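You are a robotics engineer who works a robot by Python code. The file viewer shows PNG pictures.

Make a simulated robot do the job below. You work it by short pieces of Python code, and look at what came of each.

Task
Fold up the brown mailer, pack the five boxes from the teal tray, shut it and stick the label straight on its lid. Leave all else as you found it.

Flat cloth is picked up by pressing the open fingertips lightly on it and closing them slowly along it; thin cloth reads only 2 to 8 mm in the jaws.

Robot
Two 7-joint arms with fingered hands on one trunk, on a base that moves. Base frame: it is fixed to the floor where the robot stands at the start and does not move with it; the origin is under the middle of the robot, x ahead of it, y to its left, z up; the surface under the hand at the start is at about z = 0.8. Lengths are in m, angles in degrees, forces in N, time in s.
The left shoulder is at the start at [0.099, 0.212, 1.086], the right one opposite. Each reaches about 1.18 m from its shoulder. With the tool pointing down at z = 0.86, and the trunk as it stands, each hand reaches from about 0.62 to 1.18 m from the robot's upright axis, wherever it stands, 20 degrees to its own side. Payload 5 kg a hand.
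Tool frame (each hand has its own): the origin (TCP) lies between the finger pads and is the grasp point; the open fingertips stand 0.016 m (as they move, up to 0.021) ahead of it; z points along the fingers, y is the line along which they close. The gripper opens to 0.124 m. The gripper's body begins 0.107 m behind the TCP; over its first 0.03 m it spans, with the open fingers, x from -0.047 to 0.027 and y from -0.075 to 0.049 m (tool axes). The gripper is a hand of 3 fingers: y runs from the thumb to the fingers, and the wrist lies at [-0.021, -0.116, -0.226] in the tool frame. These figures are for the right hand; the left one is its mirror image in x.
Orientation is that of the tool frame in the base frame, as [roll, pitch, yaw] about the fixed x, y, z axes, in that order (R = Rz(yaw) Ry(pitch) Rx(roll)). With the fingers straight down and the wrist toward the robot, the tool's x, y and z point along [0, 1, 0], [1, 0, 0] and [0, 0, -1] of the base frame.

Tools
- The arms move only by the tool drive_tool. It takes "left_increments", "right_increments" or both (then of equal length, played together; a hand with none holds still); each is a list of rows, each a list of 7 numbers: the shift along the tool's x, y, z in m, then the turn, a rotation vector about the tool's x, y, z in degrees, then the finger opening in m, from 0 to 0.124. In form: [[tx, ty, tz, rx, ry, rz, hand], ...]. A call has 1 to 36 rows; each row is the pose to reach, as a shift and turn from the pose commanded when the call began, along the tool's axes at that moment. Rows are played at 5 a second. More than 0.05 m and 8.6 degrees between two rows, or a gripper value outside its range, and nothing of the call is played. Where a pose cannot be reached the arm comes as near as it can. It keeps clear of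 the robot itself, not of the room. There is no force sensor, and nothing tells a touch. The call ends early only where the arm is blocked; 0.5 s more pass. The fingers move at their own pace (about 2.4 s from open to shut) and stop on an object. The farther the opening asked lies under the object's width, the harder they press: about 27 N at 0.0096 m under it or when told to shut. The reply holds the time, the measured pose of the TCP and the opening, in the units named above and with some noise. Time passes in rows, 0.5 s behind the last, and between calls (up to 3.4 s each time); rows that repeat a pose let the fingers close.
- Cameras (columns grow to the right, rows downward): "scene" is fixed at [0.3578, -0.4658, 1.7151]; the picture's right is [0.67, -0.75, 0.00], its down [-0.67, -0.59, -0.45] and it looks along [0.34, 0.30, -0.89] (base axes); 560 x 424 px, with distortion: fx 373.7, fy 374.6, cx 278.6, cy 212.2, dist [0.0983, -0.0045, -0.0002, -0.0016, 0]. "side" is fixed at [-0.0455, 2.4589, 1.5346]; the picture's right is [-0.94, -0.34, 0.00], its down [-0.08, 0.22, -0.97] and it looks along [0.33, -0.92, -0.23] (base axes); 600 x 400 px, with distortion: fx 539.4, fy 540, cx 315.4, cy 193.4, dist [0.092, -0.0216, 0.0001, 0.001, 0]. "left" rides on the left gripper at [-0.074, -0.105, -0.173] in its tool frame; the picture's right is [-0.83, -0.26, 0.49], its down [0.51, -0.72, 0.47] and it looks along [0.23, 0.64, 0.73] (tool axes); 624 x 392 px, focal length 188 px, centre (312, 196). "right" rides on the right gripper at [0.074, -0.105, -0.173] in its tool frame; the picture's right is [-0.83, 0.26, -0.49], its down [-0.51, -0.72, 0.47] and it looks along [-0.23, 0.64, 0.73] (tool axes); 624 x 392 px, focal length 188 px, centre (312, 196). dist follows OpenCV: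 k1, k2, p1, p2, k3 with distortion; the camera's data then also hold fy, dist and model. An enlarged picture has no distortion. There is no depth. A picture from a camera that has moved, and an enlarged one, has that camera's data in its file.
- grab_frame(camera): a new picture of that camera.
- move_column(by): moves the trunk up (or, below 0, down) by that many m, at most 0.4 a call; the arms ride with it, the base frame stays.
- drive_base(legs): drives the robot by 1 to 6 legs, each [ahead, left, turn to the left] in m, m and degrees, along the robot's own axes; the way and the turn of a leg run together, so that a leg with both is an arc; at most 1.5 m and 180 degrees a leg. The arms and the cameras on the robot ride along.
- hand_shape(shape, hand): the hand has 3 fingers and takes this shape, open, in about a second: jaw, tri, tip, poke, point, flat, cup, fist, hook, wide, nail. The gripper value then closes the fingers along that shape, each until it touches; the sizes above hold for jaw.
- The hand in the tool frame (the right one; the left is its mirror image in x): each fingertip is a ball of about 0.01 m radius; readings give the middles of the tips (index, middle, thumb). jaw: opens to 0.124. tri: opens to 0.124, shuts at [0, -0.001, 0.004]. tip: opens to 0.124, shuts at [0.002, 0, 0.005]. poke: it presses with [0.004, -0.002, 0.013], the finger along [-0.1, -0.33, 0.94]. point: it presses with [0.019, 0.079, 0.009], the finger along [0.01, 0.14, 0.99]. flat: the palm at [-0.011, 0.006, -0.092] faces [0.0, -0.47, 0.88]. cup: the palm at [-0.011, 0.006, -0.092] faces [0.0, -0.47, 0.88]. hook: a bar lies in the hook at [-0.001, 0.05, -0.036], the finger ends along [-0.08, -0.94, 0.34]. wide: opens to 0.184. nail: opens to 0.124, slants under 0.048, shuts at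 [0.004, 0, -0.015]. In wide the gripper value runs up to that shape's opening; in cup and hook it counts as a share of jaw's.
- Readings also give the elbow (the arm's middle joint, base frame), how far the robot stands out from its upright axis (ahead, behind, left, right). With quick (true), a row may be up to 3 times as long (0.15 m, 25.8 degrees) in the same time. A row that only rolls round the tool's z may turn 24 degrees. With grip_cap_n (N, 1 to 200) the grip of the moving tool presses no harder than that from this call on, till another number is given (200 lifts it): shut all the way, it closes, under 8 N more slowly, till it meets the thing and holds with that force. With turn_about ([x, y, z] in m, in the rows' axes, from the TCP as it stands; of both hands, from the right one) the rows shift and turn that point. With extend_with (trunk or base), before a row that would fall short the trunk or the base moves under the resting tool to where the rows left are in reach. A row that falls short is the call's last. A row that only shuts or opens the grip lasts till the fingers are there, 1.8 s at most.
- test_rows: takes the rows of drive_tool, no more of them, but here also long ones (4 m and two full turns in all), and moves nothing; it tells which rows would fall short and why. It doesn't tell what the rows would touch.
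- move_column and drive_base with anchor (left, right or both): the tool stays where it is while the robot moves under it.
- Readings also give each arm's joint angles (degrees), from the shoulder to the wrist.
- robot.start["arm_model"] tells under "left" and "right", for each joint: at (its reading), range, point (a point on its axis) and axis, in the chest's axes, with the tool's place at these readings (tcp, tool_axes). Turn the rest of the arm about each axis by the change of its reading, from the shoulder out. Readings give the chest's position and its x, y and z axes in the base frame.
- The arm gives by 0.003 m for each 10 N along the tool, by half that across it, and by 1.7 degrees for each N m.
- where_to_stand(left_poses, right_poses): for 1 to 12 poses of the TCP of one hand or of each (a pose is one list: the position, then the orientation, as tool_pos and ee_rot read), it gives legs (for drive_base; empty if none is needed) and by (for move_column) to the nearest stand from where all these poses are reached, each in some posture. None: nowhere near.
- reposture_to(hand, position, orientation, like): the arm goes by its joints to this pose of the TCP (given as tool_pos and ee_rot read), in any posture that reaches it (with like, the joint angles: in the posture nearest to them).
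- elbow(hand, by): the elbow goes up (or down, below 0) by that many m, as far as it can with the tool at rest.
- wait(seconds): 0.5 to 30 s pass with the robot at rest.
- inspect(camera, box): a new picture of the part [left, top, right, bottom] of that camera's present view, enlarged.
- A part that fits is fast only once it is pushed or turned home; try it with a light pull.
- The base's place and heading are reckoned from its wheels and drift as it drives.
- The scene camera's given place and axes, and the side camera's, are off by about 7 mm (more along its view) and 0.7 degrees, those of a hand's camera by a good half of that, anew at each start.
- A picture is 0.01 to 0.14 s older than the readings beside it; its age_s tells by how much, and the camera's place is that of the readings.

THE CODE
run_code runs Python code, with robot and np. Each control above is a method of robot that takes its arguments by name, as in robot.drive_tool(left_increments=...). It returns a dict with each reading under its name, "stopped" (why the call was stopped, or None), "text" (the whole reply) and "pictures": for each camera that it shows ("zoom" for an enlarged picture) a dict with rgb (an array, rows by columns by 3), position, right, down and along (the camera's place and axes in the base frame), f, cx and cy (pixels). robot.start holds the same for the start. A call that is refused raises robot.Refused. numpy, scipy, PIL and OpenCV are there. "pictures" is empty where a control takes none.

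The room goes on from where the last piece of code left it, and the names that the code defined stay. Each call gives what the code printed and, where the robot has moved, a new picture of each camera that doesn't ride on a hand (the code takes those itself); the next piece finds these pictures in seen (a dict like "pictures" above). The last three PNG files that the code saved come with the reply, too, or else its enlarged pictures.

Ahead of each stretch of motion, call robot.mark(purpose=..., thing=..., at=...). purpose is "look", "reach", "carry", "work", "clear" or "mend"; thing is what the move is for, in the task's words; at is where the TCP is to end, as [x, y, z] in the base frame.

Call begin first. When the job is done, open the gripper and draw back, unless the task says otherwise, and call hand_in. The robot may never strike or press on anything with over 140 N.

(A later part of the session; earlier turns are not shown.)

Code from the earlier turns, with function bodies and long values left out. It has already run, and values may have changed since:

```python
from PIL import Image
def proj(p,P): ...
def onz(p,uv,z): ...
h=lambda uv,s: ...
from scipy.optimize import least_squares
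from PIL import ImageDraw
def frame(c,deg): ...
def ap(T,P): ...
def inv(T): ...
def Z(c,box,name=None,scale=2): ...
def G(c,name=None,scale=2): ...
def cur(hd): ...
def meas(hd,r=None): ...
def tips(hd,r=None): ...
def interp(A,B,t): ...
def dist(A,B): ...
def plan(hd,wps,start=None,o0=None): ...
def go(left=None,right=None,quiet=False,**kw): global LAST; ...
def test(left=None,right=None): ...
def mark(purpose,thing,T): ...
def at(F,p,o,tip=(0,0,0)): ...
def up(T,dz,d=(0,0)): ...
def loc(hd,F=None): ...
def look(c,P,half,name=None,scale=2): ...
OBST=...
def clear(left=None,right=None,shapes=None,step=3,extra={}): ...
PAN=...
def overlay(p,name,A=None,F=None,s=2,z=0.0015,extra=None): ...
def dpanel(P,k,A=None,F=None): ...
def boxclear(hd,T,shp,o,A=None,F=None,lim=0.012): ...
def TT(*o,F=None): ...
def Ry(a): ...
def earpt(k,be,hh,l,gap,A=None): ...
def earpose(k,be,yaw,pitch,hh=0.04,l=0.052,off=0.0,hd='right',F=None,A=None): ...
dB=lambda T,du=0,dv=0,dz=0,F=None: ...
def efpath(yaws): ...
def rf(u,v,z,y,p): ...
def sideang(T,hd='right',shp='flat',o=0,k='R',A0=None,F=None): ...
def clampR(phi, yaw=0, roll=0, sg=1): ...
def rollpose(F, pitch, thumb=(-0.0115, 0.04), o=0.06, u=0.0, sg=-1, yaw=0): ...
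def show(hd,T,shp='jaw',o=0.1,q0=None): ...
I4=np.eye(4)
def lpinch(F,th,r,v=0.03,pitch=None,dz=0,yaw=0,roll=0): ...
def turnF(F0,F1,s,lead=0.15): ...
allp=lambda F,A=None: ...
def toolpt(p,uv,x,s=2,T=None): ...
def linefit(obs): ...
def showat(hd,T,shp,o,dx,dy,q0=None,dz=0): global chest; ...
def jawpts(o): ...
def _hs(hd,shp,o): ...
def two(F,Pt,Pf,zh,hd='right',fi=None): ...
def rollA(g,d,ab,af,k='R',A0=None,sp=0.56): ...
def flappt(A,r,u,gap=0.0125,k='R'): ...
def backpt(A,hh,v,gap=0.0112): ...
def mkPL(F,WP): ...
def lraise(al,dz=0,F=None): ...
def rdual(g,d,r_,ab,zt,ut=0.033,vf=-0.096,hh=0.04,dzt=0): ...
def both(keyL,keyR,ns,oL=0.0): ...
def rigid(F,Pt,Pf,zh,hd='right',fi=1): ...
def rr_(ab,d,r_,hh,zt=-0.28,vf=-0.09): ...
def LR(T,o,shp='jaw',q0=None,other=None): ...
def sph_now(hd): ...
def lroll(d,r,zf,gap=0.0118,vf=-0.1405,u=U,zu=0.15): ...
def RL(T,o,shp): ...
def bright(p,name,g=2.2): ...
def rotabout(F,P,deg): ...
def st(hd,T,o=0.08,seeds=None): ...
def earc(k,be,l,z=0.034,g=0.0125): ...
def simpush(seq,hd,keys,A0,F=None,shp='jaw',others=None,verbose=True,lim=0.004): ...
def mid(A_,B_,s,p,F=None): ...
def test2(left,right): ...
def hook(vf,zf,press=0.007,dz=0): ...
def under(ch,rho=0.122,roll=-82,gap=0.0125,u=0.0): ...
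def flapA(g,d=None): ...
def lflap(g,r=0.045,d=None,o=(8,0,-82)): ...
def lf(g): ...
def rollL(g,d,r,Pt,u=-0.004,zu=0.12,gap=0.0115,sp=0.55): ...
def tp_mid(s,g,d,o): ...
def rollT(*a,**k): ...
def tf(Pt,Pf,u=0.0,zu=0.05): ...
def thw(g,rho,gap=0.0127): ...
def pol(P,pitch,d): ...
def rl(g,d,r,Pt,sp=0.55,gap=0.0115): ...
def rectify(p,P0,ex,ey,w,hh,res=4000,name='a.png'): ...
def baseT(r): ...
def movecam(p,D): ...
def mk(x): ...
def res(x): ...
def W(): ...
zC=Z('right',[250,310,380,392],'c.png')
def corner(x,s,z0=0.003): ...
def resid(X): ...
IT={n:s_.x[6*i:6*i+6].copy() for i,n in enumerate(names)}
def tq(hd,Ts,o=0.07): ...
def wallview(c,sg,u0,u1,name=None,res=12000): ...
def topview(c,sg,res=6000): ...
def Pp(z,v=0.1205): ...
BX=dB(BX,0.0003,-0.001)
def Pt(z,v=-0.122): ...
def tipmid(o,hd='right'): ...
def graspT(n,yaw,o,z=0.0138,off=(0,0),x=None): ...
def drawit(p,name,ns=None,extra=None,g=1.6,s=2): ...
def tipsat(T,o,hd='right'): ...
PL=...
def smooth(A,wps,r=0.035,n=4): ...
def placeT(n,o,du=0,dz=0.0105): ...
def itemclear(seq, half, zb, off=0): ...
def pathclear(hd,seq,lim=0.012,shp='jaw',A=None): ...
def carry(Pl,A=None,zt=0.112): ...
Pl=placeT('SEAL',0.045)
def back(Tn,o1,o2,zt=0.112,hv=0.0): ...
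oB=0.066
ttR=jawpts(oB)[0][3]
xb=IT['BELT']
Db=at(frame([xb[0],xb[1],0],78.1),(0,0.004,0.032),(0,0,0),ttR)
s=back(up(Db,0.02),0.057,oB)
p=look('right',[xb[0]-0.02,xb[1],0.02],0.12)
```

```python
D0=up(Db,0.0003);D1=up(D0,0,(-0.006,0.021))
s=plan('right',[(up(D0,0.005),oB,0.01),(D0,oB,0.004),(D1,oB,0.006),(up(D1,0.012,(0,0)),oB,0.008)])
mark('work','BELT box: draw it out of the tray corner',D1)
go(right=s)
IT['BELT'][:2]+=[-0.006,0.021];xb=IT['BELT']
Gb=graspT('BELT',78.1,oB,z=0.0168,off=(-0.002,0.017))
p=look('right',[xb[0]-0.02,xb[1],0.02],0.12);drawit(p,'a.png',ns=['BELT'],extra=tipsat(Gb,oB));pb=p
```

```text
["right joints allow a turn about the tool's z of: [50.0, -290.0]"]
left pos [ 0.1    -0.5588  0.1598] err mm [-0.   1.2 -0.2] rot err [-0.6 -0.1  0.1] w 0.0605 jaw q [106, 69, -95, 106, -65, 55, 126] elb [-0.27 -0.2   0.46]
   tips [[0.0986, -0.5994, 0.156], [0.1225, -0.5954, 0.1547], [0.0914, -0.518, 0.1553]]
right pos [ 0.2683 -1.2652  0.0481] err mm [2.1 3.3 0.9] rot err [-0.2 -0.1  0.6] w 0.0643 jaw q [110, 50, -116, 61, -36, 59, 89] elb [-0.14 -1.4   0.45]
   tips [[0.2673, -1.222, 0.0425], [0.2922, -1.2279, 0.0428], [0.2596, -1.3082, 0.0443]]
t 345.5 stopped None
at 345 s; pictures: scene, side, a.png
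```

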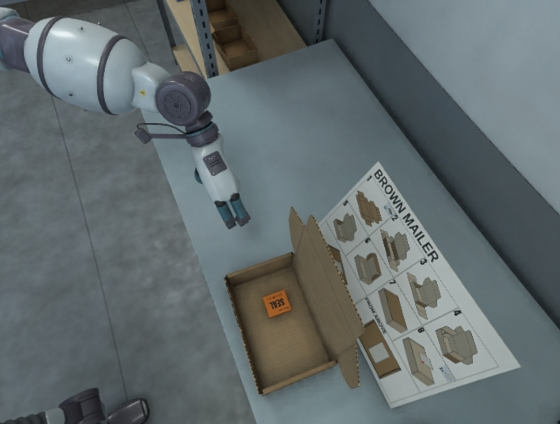

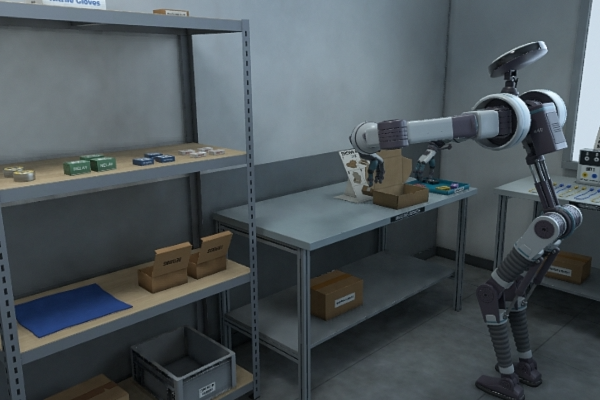

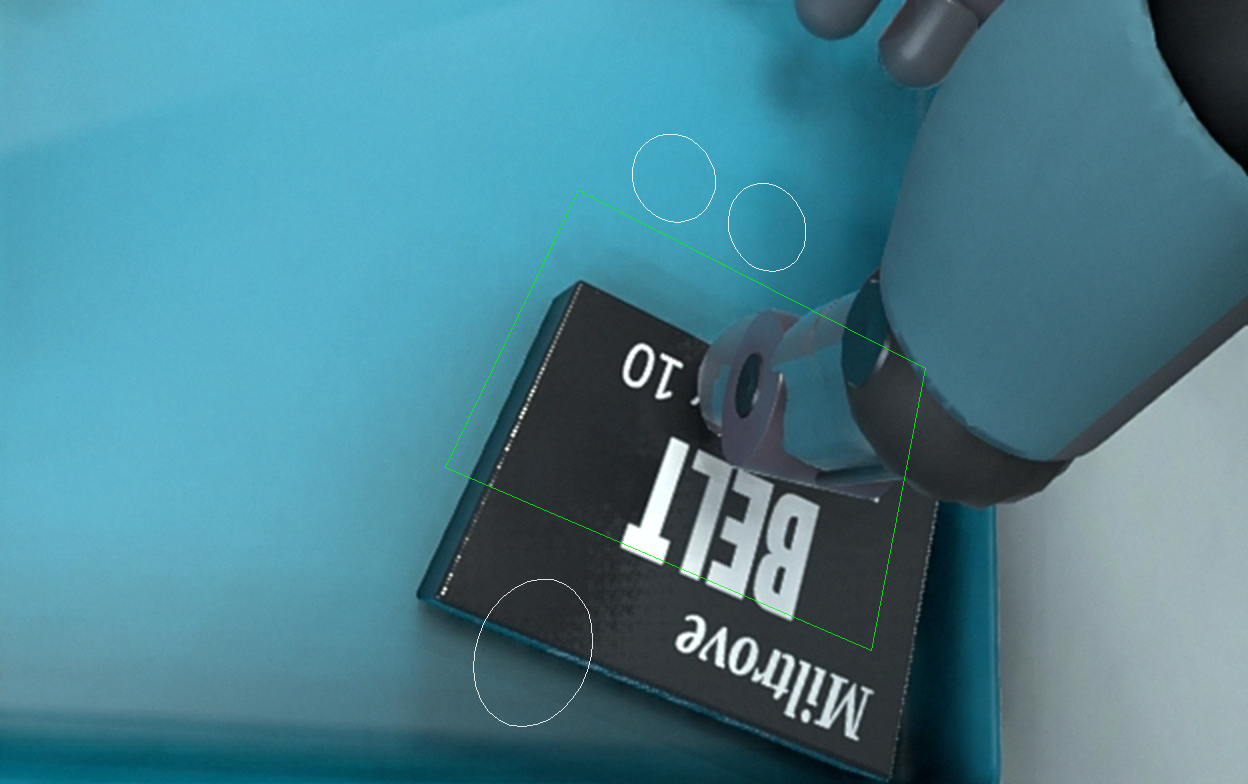

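```python
IT['BELT'][:2]-=[-0.006,0.021]
print(TT((zC,(472,141),2),(pb,(581,281),2),F=I4),TT((zC,(314,530),2),(pb,(438,599),2),F=I4))
print(TT((zC,(428,140),2),(pb,(553,299),2),F=I4),TT((zC,(268,514),2),(pb,(417,595),2),F=I4))
print(onz(pb,h([(581,281),(438,599),(888,780)],2),0.0206),onz(pb,h([(553,299),(417,595)],2),0.003))
a=look('left',tips('right')[2],0.07,'a.png');b=look('side',tips('right')[2],0.08,'b.png')
```

```text
(array([ 0.2241, -1.2978,  0.0325]), 0.0009) (array([ 0.2141, -1.3483,  0.0309]), 0.0011)
(array([ 0.2236, -1.298 ,  0.0165]), 0.0009) (array([ 0.2141, -1.3484,  0.013 ]), 0.0015)
[[ 0.2278 -1.2938  0.0206]
 [ 0.2164 -1.3472  0.0206]
 [ 0.3039 -1.3661  0.0206]] [[ 0.2274 -1.2938  0.003 ]
 [ 0.2163 -1.3469  0.003 ]]
at 345 s; pictures: a.png, b.png
```

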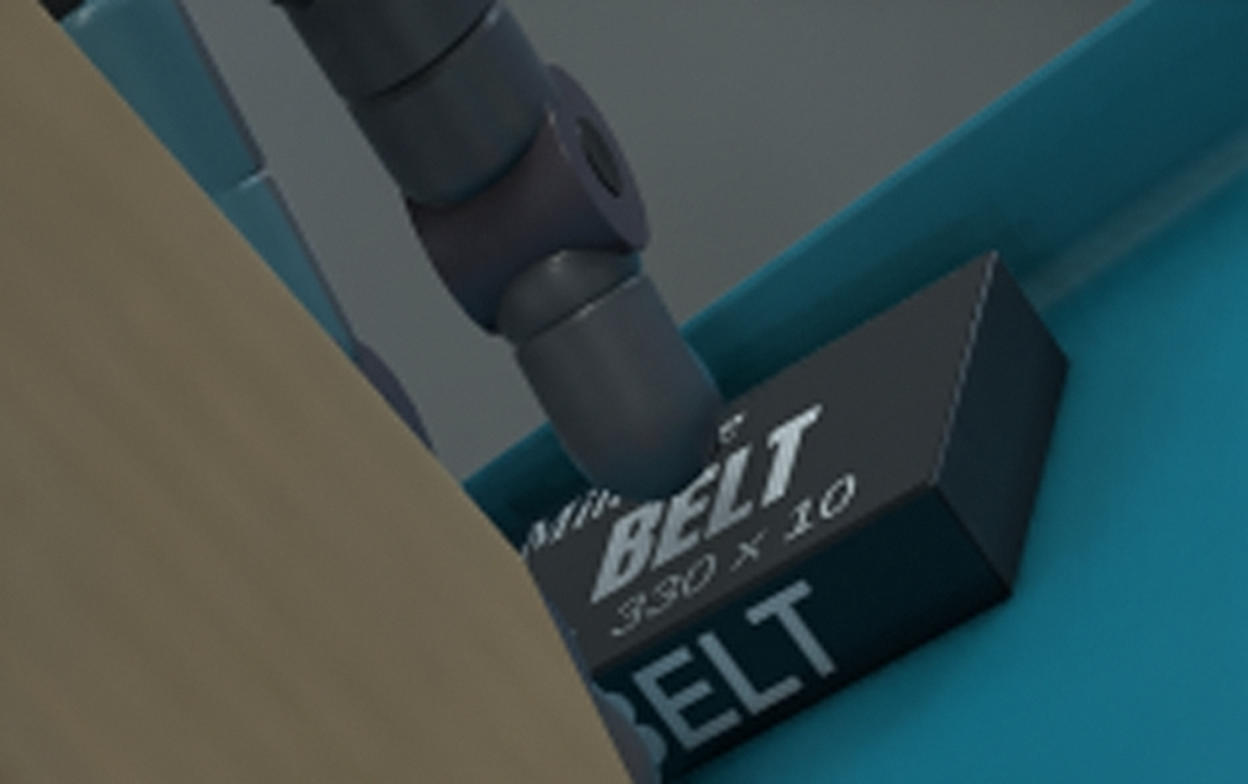

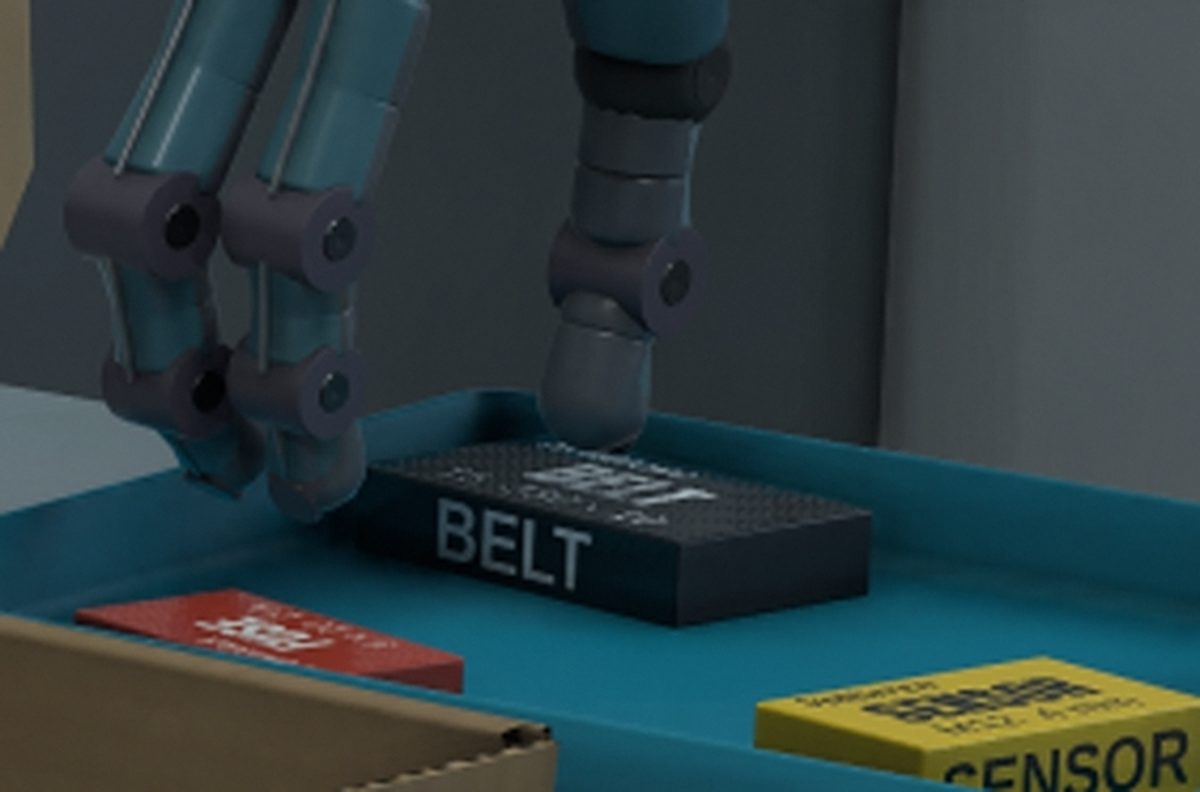

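```python
IT['BELT'][:2]=[0.2655,-1.3295]
o2=0.116;tt2=jawpts(o2)[0][3];E=np.array([0.0015,0.003])   # standing offset of the right hand's readings here
def Dp(u,v,z): return at(I4,(u-E[0],v-E[1],z),(78.1,4,0),tt2)
s=plan('right',[(Dp(0.259,-1.330,0.042),o2,0.008)])
s+=plan('right',[(Dp(0.259,-1.330,0.0295),o2,0.005)],start=s[-1][0],o0=o2)
print(len(s),tipsat(s[-1][0],o2))
mark('mend','BELT box: draw it out of the tray corner',Dp(0.253,-1.309,0.03))
go(right=s)
b=look('side',tips('right')[2],0.08,'b.png')
```

```text
10 [[ 0.2769 -1.1982  0.0366]
 [ 0.3012 -1.2033  0.0366]
 [ 0.2575 -1.333   0.0295]]
["right joints allow a turn about the tool's z of: [50.0, -280.0]"]
left pos [ 0.0995 -0.5584  0.1599] err mm [-0.5  1.6 -0.1] rot err [-0.6 -0.1  0.1] w 0.0605 jaw q [106, 69, -95, 106, -65, 55, 126] elb [-0.27 -0.2   0.46]
   tips [[0.0982, -0.599, 0.1561], [0.122, -0.595, 0.1548], [0.0909, -0.5177, 0.1554]]
right pos [ 0.2733 -1.2632  0.0404] err mm [1.8 3.5 4. ] rot err [-0.2  0.   0.7] w 0.1159 jaw q [106, 50, -113, 57, -32, 61, 85] elb [-0.14 -1.4   0.44]
   tips [[0.278, -1.1963, 0.0393], [0.3024, -1.1994, 0.0402], [0.2604, -1.3301, 0.0328]]
t 347.8 stopped None
at 348 s; pictures: scene, side, b.png
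```

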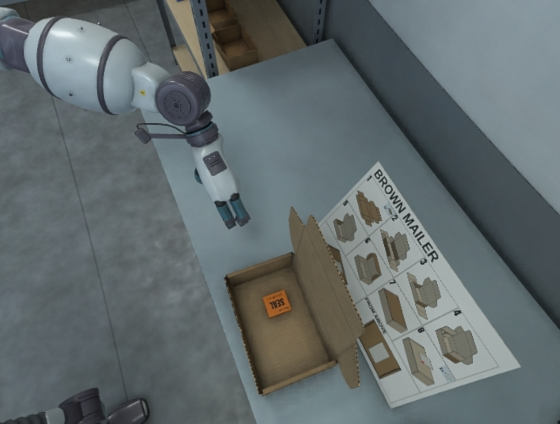

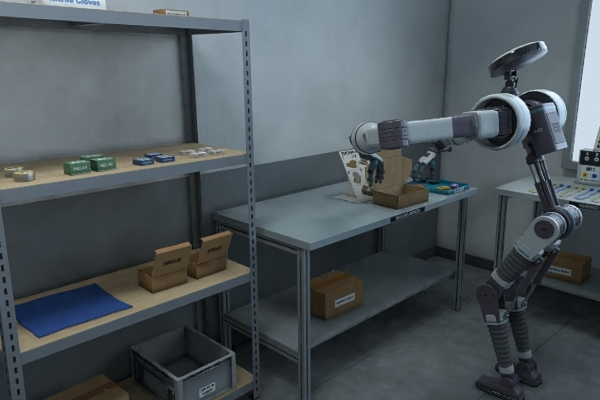

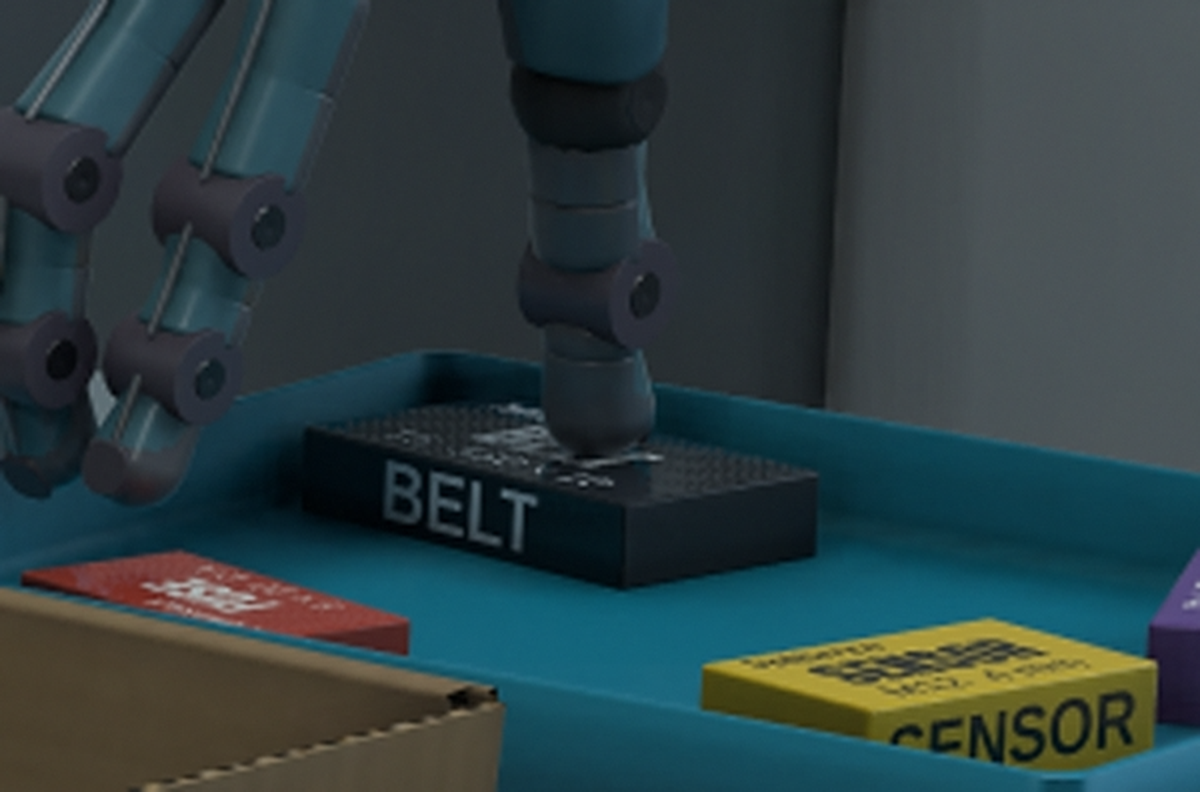

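```python
s=plan('right',[(Dp(0.258,-1.327,0.031),o2,0.004),(Dp(0.254,-1.309,0.031),o2,0.006),(Dp(0.254,-1.309,0.043),o2,0.008)])
go(right=s,quiet=True)
IT['BELT'][:2]+=[-0.005,0.021];xb=IT['BELT']
Gb=graspT('BELT',78.1,oB,z=0.0168,off=(0,0.017))
pb=look('right',[xb[0]-0.02,xb[1],0.02],0.13);drawit(pb,'a.png',ns=['BELT'],extra=np.vstack([tipsat(Gb,oB),[[0.25,-1.376,0.027],[0.326,-1.33,0.027]]]))
```

```text
["right joints allow a turn about the tool's z of: [50.0, -290.0]"]
at 350 s; pictures: scene, side, a.png
```

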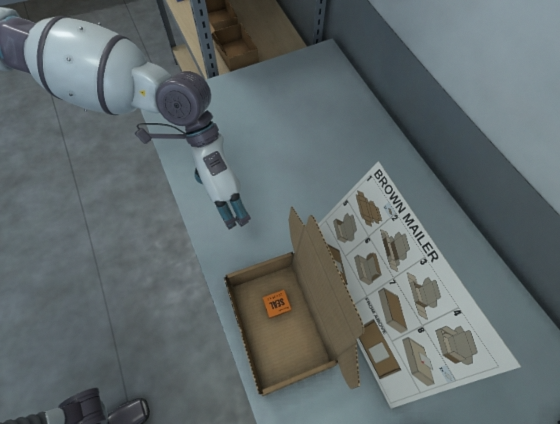

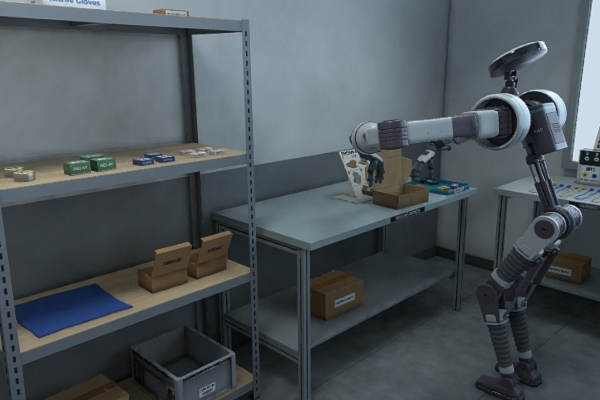

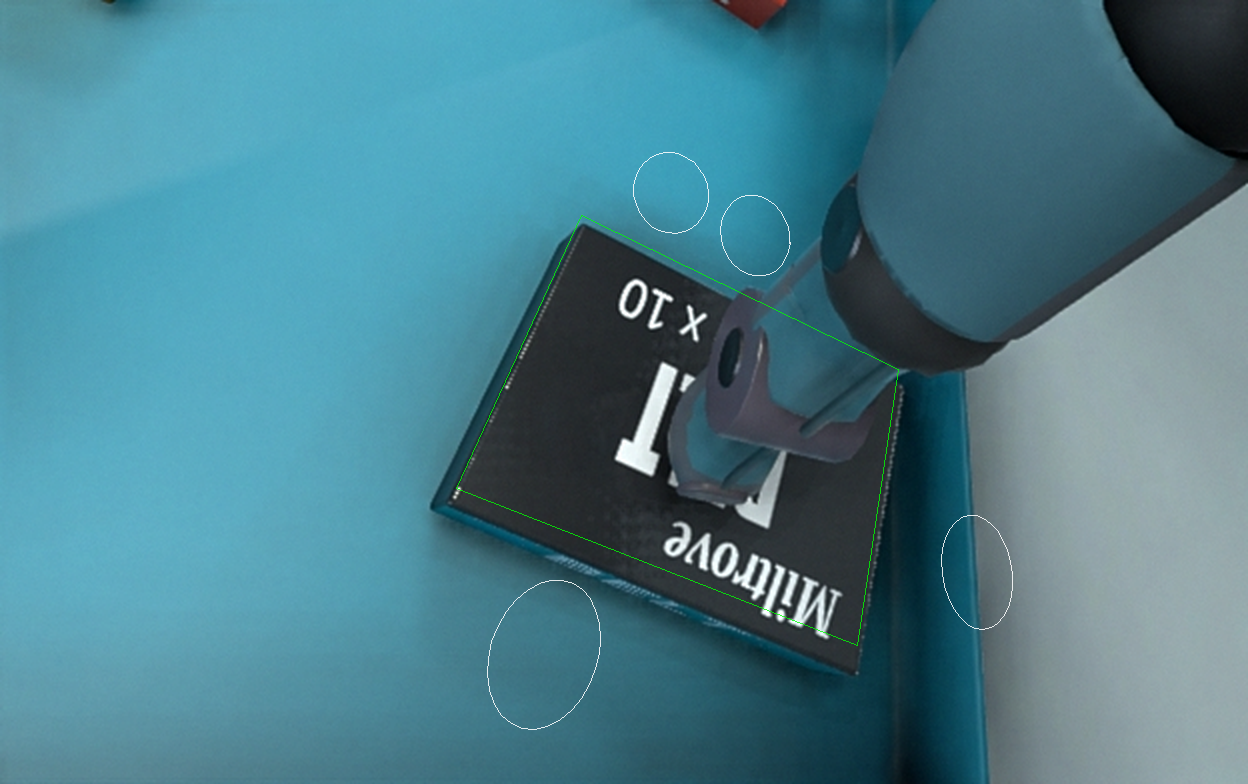

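```python
def refit(n,p,obs,z0=0.003):
    x0=IT[n].copy()
    def r(y):
        x=x0.copy();x[:3]=y;return np.concatenate([(proj(p,corner(x,s,z0))[0]-h(uv,2)).ravel() for s,uv in obs])
    s_=least_squares(r,x0[:3],x_scale=[0.001,0.001,1]);IT[n][:3]=s_.x;print(n,IT[n].round(4),np.abs(s_.fun).max().round(1))
refit('BELT',pb,[((-1,1,1),(584,224)),((-1,-1,1),(452,502)),((1,-1,1),(857,675))])
xb=IT['BELT'];Gb=graspT('BELT',xb[2]+90,oB,z=0.0168,off=(0,0.017));print(tipsat(Gb,oB))
p=G('right');im=rectify(p,(0.36,-1.09,0.025),(0,-1,0),(-1,0,0),0.32,0.36,3000,None)
im=Image.fromarray(np.clip(im*1.7,0,255).astype('uint8'));d=ImageDraw.Draw(im)
d.rectangle([(0.036*3000,0.034*3000),(0.286*3000,0.334*3000)],outline='red');im.save('a.png')
```

```text
BELT [  0.2609  -1.3118 -13.4151   0.0891   0.0538   0.0176] 1.4
[[ 0.2458 -1.2637  0.0169]
 [ 0.2699 -1.2695  0.0169]
 [ 0.2343 -1.3499  0.0167]]
at 350 s; pictures: a.png
```

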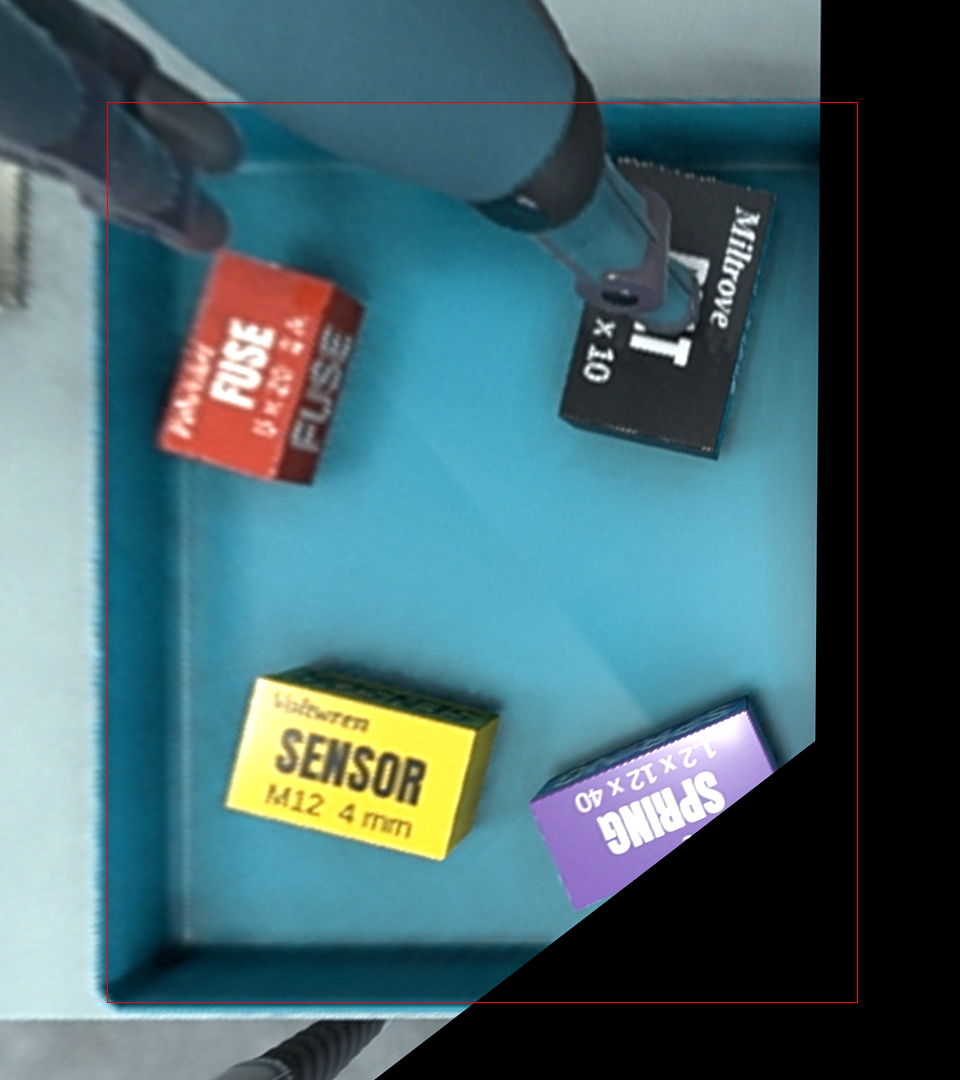

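```python
Gb=up(Gb,0,-E)
s=plan('right',smooth(cur('right'),[(up(Gb,0.024),oB+0.004,0.012),(Gb,oB,0.008)],0.008))
s+=[(Gb,0.038)]*3
mark('reach','BELT box in the teal tray',Gb)
go(right=s)
p=look('right',Gb[:3,3],0.11);drawit(p,'a.png',ns=['BELT'])
```

```text
["right joints allow a turn about the tool's z of: [50.0, -280.0]"]
left pos [ 0.0999 -0.5588  0.1598] err mm [-0.1  1.2 -0.2] rot err [-0.6 -0.1  0.1] w 0.0605 jaw q [106, 69, -95, 106, -65, 54, 126] elb [-0.26 -0.2   0.46]
   tips [[0.0985, -0.5994, 0.156], [0.1224, -0.5954, 0.1547], [0.0913, -0.518, 0.1553]]
right pos [ 0.2447 -1.3079  0.021 ] err mm [1.8 2.7 0.4] rot err [-0.2 -0.1  0.6] w 0.0499 jaw q [106, 53, -114, 59, -34, 59, 84] elb [-0.16 -1.42  0.44]
   tips [[0.2439, -1.2723, 0.0164], [0.2666, -1.2773, 0.0166], [0.2359, -1.3428, 0.0174]]
t 353.2 stopped None
at 353 s; pictures: scene, side, a.png
```

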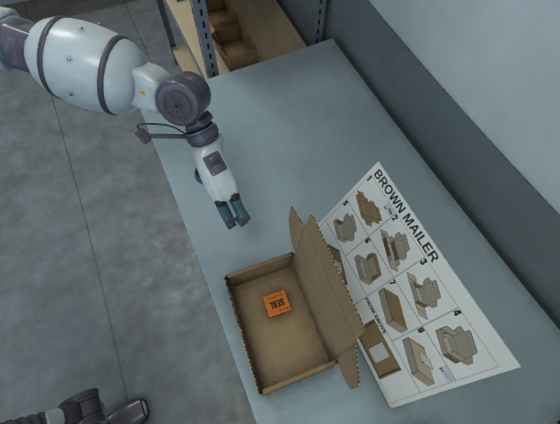

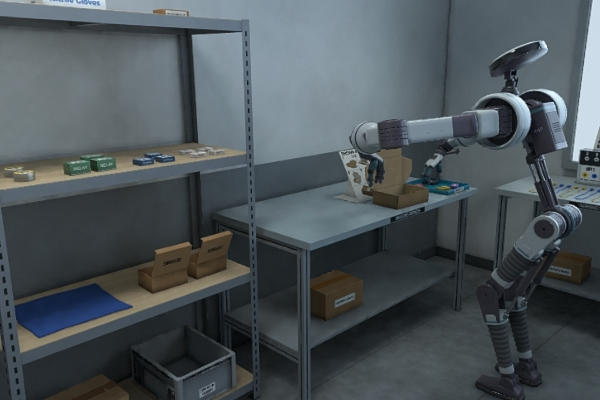

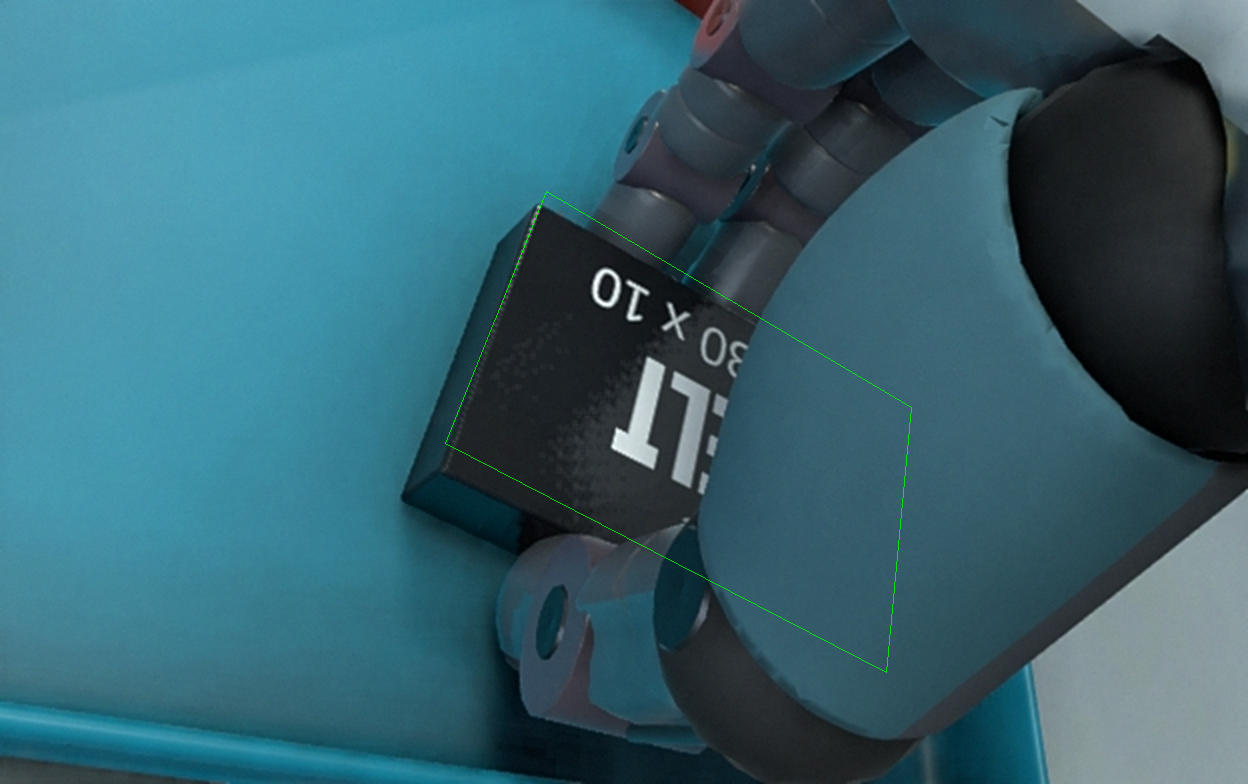

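```python
PL['BELT']=(0.022,-0.048,0.003)
Pl=placeT('BELT',0.05,du=-0.017,dz=0.0132);s=carry(Pl,zt=0.115)
print(len(s),pathclear('right',[(T,0.052) for T,o in s]),itemclear(s,(0.045,0.027),0.018,off=-0.017))
mark('carry','BELT box into the mailer',Pl)
go(right=s)
print(loc('right'))
p=look('right',Pl[:3,3],0.14,'a.png');p=look('left',Pl[:3,3],0.16,'b.png')
```

```text
19 {'spineR': (12, (0, -45, -60), 18), 'innerR': (12, (0, -45, -60), 18)} {'back': 0.013}
["right joints allow a turn about the tool's z of: [10.0, -340.0]"]
left pos [ 0.1001 -0.559   0.1598] err mm [ 0.1  1.  -0.2] rot err [-0.6 -0.1  0.1] w 0.0605 jaw q [107, 69, -95, 106, -65, 54, 126] elb [-0.26 -0.2   0.46]
   tips [[0.0987, -0.5996, 0.156], [0.1226, -0.5955, 0.1547], [0.0915, -0.5182, 0.1553]]
right pos [ 0.1235 -0.8576  0.0201] err mm [-1.6  2.5 -0.1] rot err [ 0.  -0.   0.5] w 0.0494 jaw q [117, 33, -127, 99, -56, 23, 130] elb [-0.05 -1.29  0.49]
   tips [[0.1172, -0.8224, 0.0157], [0.1404, -0.8238, 0.0158], [0.1203, -0.8933, 0.0164]]
t 357.3 stopped None
[[-0.0058 -0.0109  0.0157]
 [ 0.0175 -0.0105  0.0158]
 [ 0.0027 -0.0814  0.0164]]
at 357 s; pictures: scene, side, a.png, b.png
```

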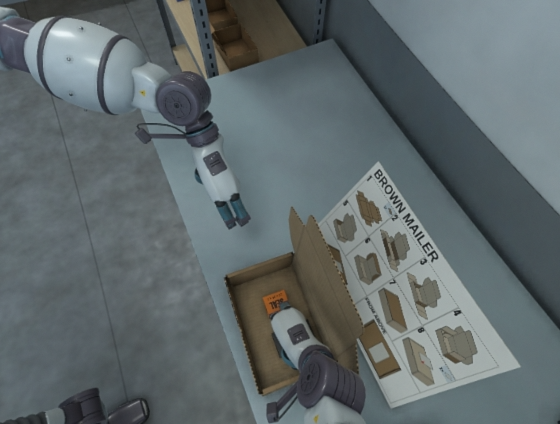

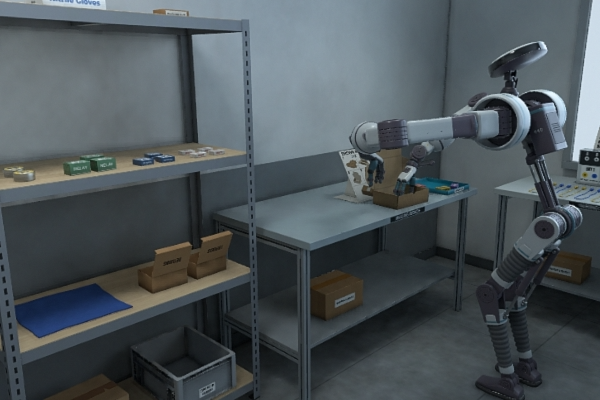

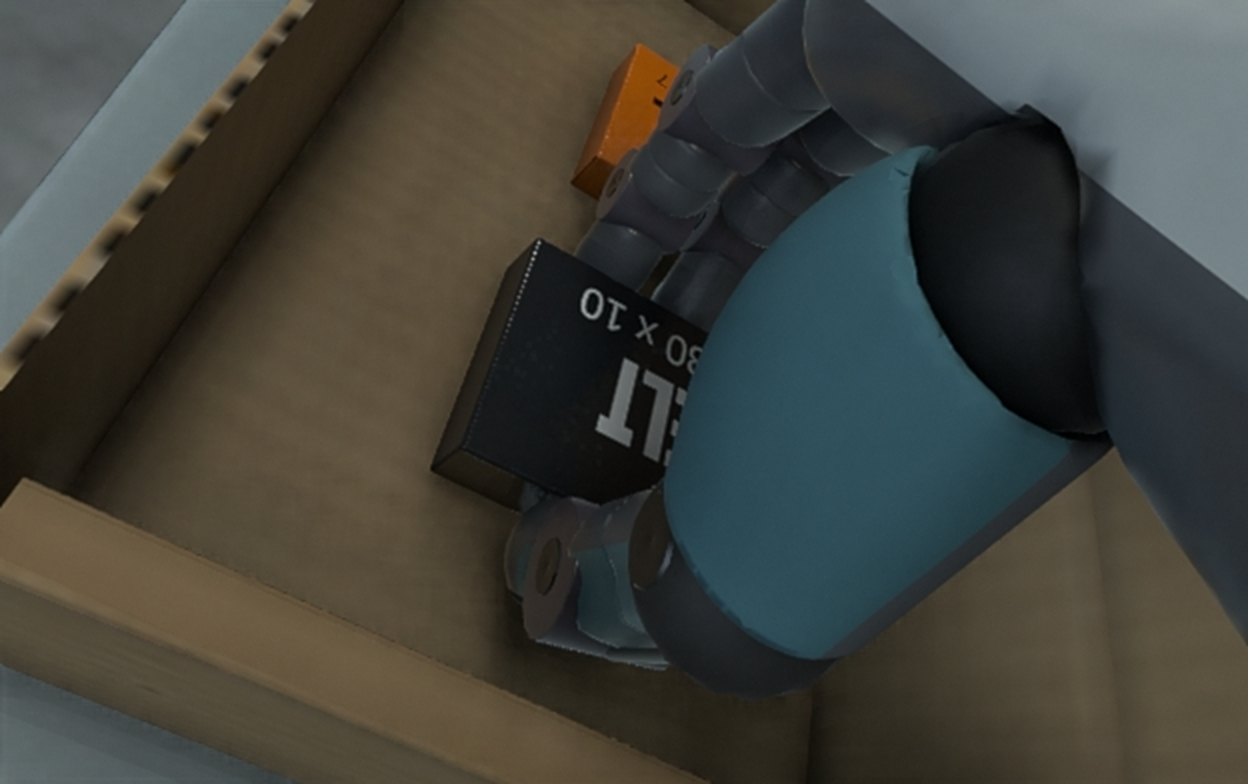

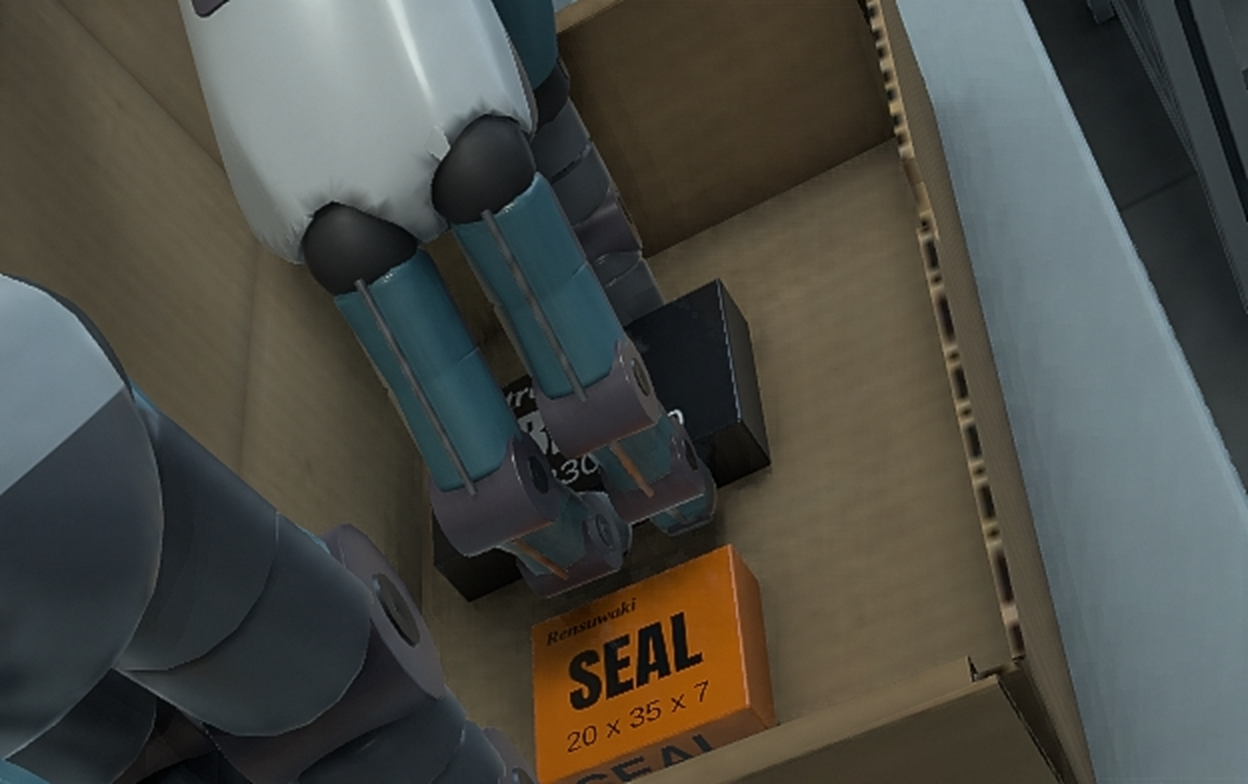

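```python
oP=0.053;xs=IT['SPRING'];Gp=graspT('SPRING',xs[2]-90,oP,z=0.0168,off=(0,0.008))
s=back(up(Gp,0.035),0.062,oP)
print(len(s),pathclear('right',s));clear(right=s);test(right=s+[(Gp,oP)])
```

```text
19 {'spineR': (11, (0, -46, -60), 0), 'innerR': (11, (0, -46, -60), 0)}
clear: {('right', 'table(hand)'): (0.006, 0)} ik err 0.0118 {'left': [94, 69, -80, 107, -70, 59, 129], 'right': [20, 55, 4, 110, -117, 63, 170]}
right_increments 20 every row is in reach
right fingertips at the last pose, as now bent (base frame): [[0.294, -0.785, 0.816], [0.294, -0.809, 0.816], [0.224, -0.793, 0.816]]
at 357 s; pictures: scene, side
```

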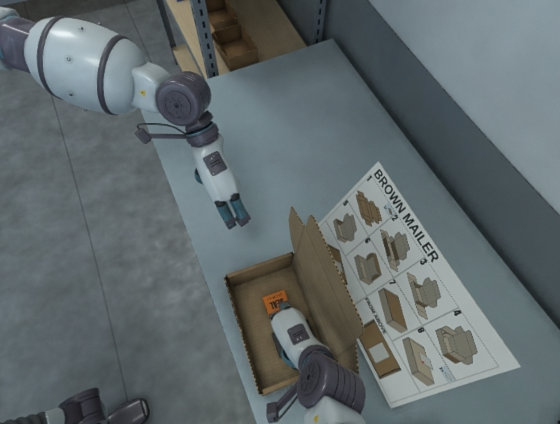

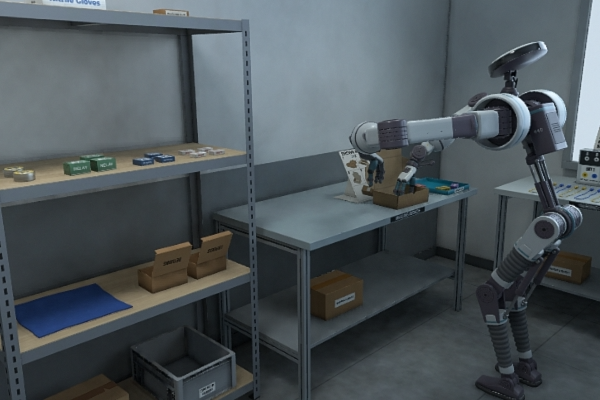

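```python
oP=0.055;Gp=graspT('SPRING',27,oP,z=0.0168,off=(0,0.008))
s=back(up(Gp,0.035),0.062,oP)
mark('reach','SPRING box in the teal tray',Gp)
go(right=s)
p=look('right',Gp[:3,3],0.11);drawit(p,'a.png',ns=['SPRING','SENSOR'],extra=tipsat(Gp,oP)+(meas('right')-cur('right'))[:3,3]);pb=p
pS=look('scene',BX[:3,3]+[0,0,0.08],0.24);overlay(pS,'c.png')
```

```text
["right joints allow a turn about the tool's z of: [30.0, -350.0]"]
left pos [ 0.1003 -0.5582  0.1591] err mm [ 0.3  1.8 -0.9] rot err [-0.6 -0.   0.1] w 0.0605 jaw q [107, 69, -95, 106, -65, 54, 126] elb [-0.27 -0.2   0.46]
   tips [[0.0989, -0.5988, 0.1553], [0.1228, -0.5948, 0.154], [0.0917, -0.5174, 0.1546]]
right pos [ 0.0896 -1.3033  0.0543] err mm [ 2.5  0.8 -1.5] rot err [0.4 0.2 0.8] w 0.0551 jaw q [21, 54, 4, 108, -114, 65, 164] elb [-0.44 -1.44  0.2 ]
   tips [[0.1184, -1.2789, 0.0502], [0.1297, -1.2989, 0.0502], [0.0565, -1.3203, 0.0493]]
t 367.3 stopped None
at 367 s; pictures: scene, side, a.png, c.png
```

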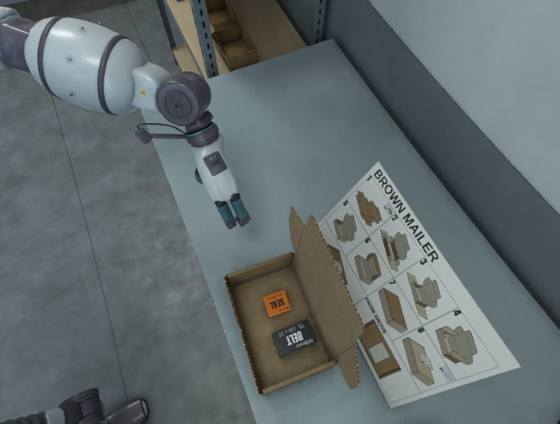

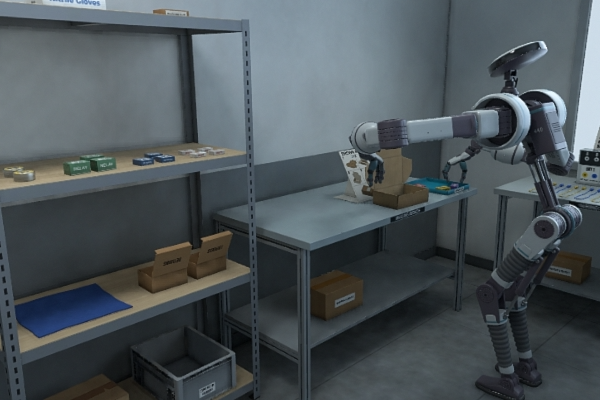

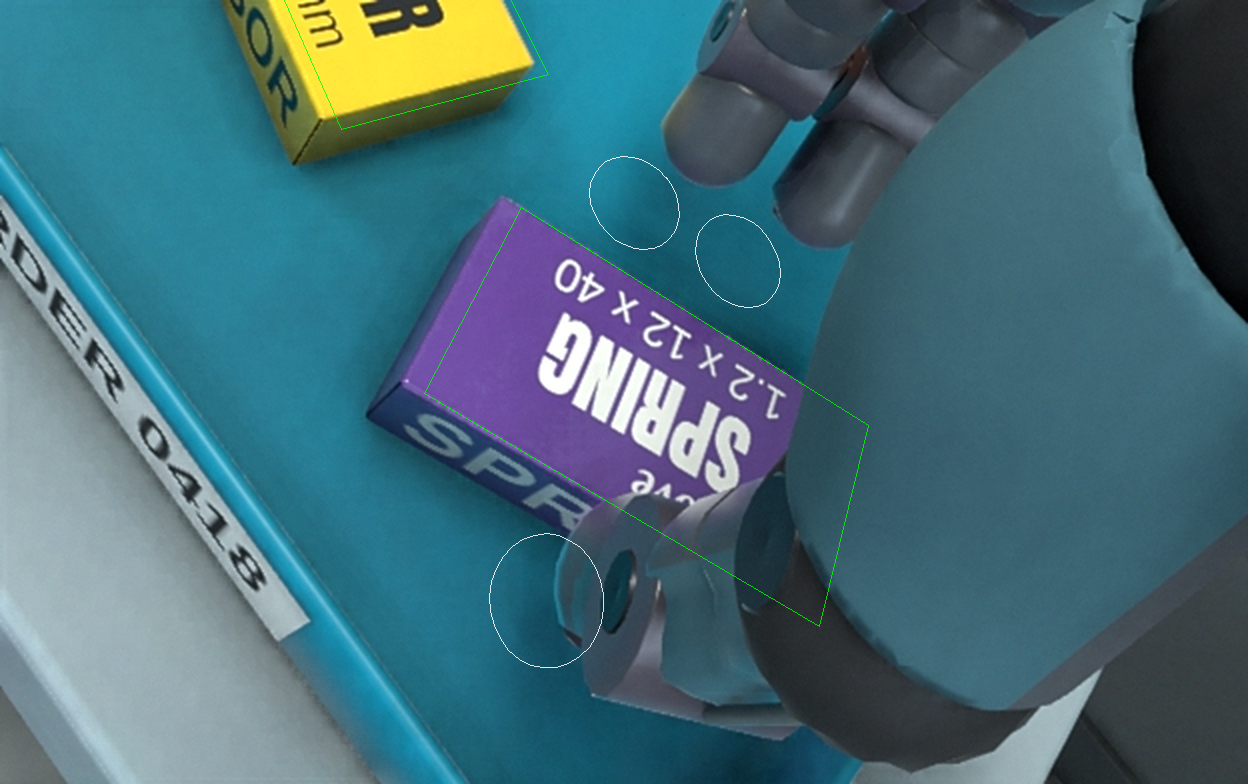

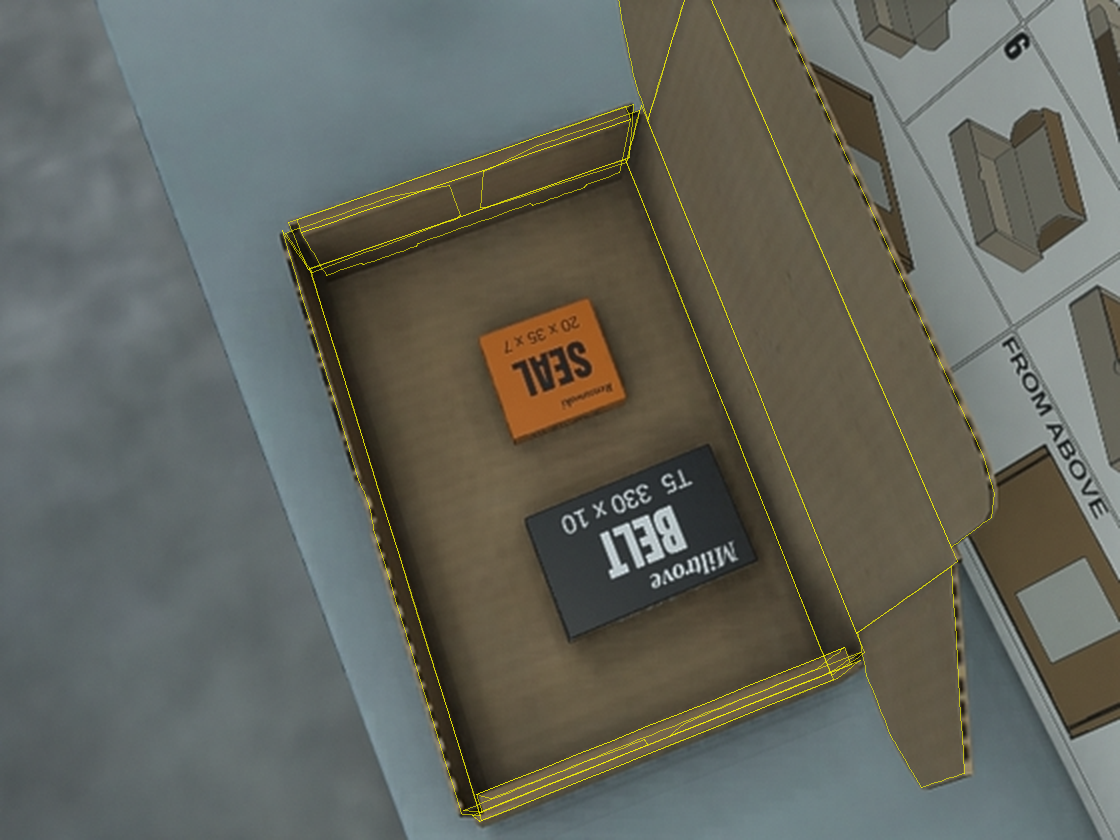

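```python
a=Z('side',[430,100,600,215],'a.png');b=G('left','b.png')
print(OBST)
print(ap(inv(BX),onz(pS,h([(481,336),(589,299),(625,398),(513,438)],2),0.018)).round(4))
print(ap(inv(BX),onz(pS,h([(526,519),(710,445),(758,560),(569,637)],2),0.0206)).round(4))
```

```text
{'post': (array([[1., 0., 0., 0.],
       [0., 1., 0., 0.],
       [0., 0., 1., 0.],
       [0., 0., 0., 1.]]), (0.25, 0.06, -1), (0.3, 0.11, 1)), 'shelf': (array([[1., 0., 0., 0.],
       [0., 1., 0., 0.],
       [0., 0., 1., 0.],
       [0., 0., 0., 1.]]), (0.255, 0.06, 0.22), (0.72, 1.2, 0.32)), 'board': (array([[ 0.8732,  0.    ,  0.4873,  0.277 ],
       [ 0.    ,  1.    ,  0.    ,  0.    ],
       [-0.4873,  0.    ,  0.8732,  0.    ],
       [ 0.    ,  0.    ,  0.    ,  1.    ]]), (0, -1.08, 0), (0.006, -0.643, 0.31)), 'stand': (array([[1., 0., 0., 0.],
       [0., 1., 0., 0.],
       [0., 0., 1., 0.],
       [0., 0., 0., 1.]]), (0.28, -1.08, 0), (0.47, -0.643, 0.004)), 'wall': (array([[1., 0., 0., 0.],
       [0., 1., 0., 0.],
       [0., 0., 1., 0.],
       [0., 0., 0., 1.]]), (0.722, -2, -1), (1, 2, 2)), 'wbench': (array([[1., 0., 0., 0.],
       [0., 1., 0., 0.],
       [0., 0., 1., 0.],
       [0., 0., 0., 1.]]), array([-1.3 , -2.06, -0.04]), array([-0.07, -1.47,  0.02]))}
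[[-0.0157  0.0646  0.018 ]
 [ 0.0377  0.0638  0.018 ]
 [ 0.0372  0.0148  0.018 ]
 [-0.0172  0.0153  0.018 ]]
[[-0.0237 -0.0207  0.0206]
 [ 0.0656 -0.0187  0.0206]
 [ 0.0668 -0.0722  0.0206]
 [-0.0226 -0.0737  0.0206]]
at 367 s; pictures: a.png, b.png
```

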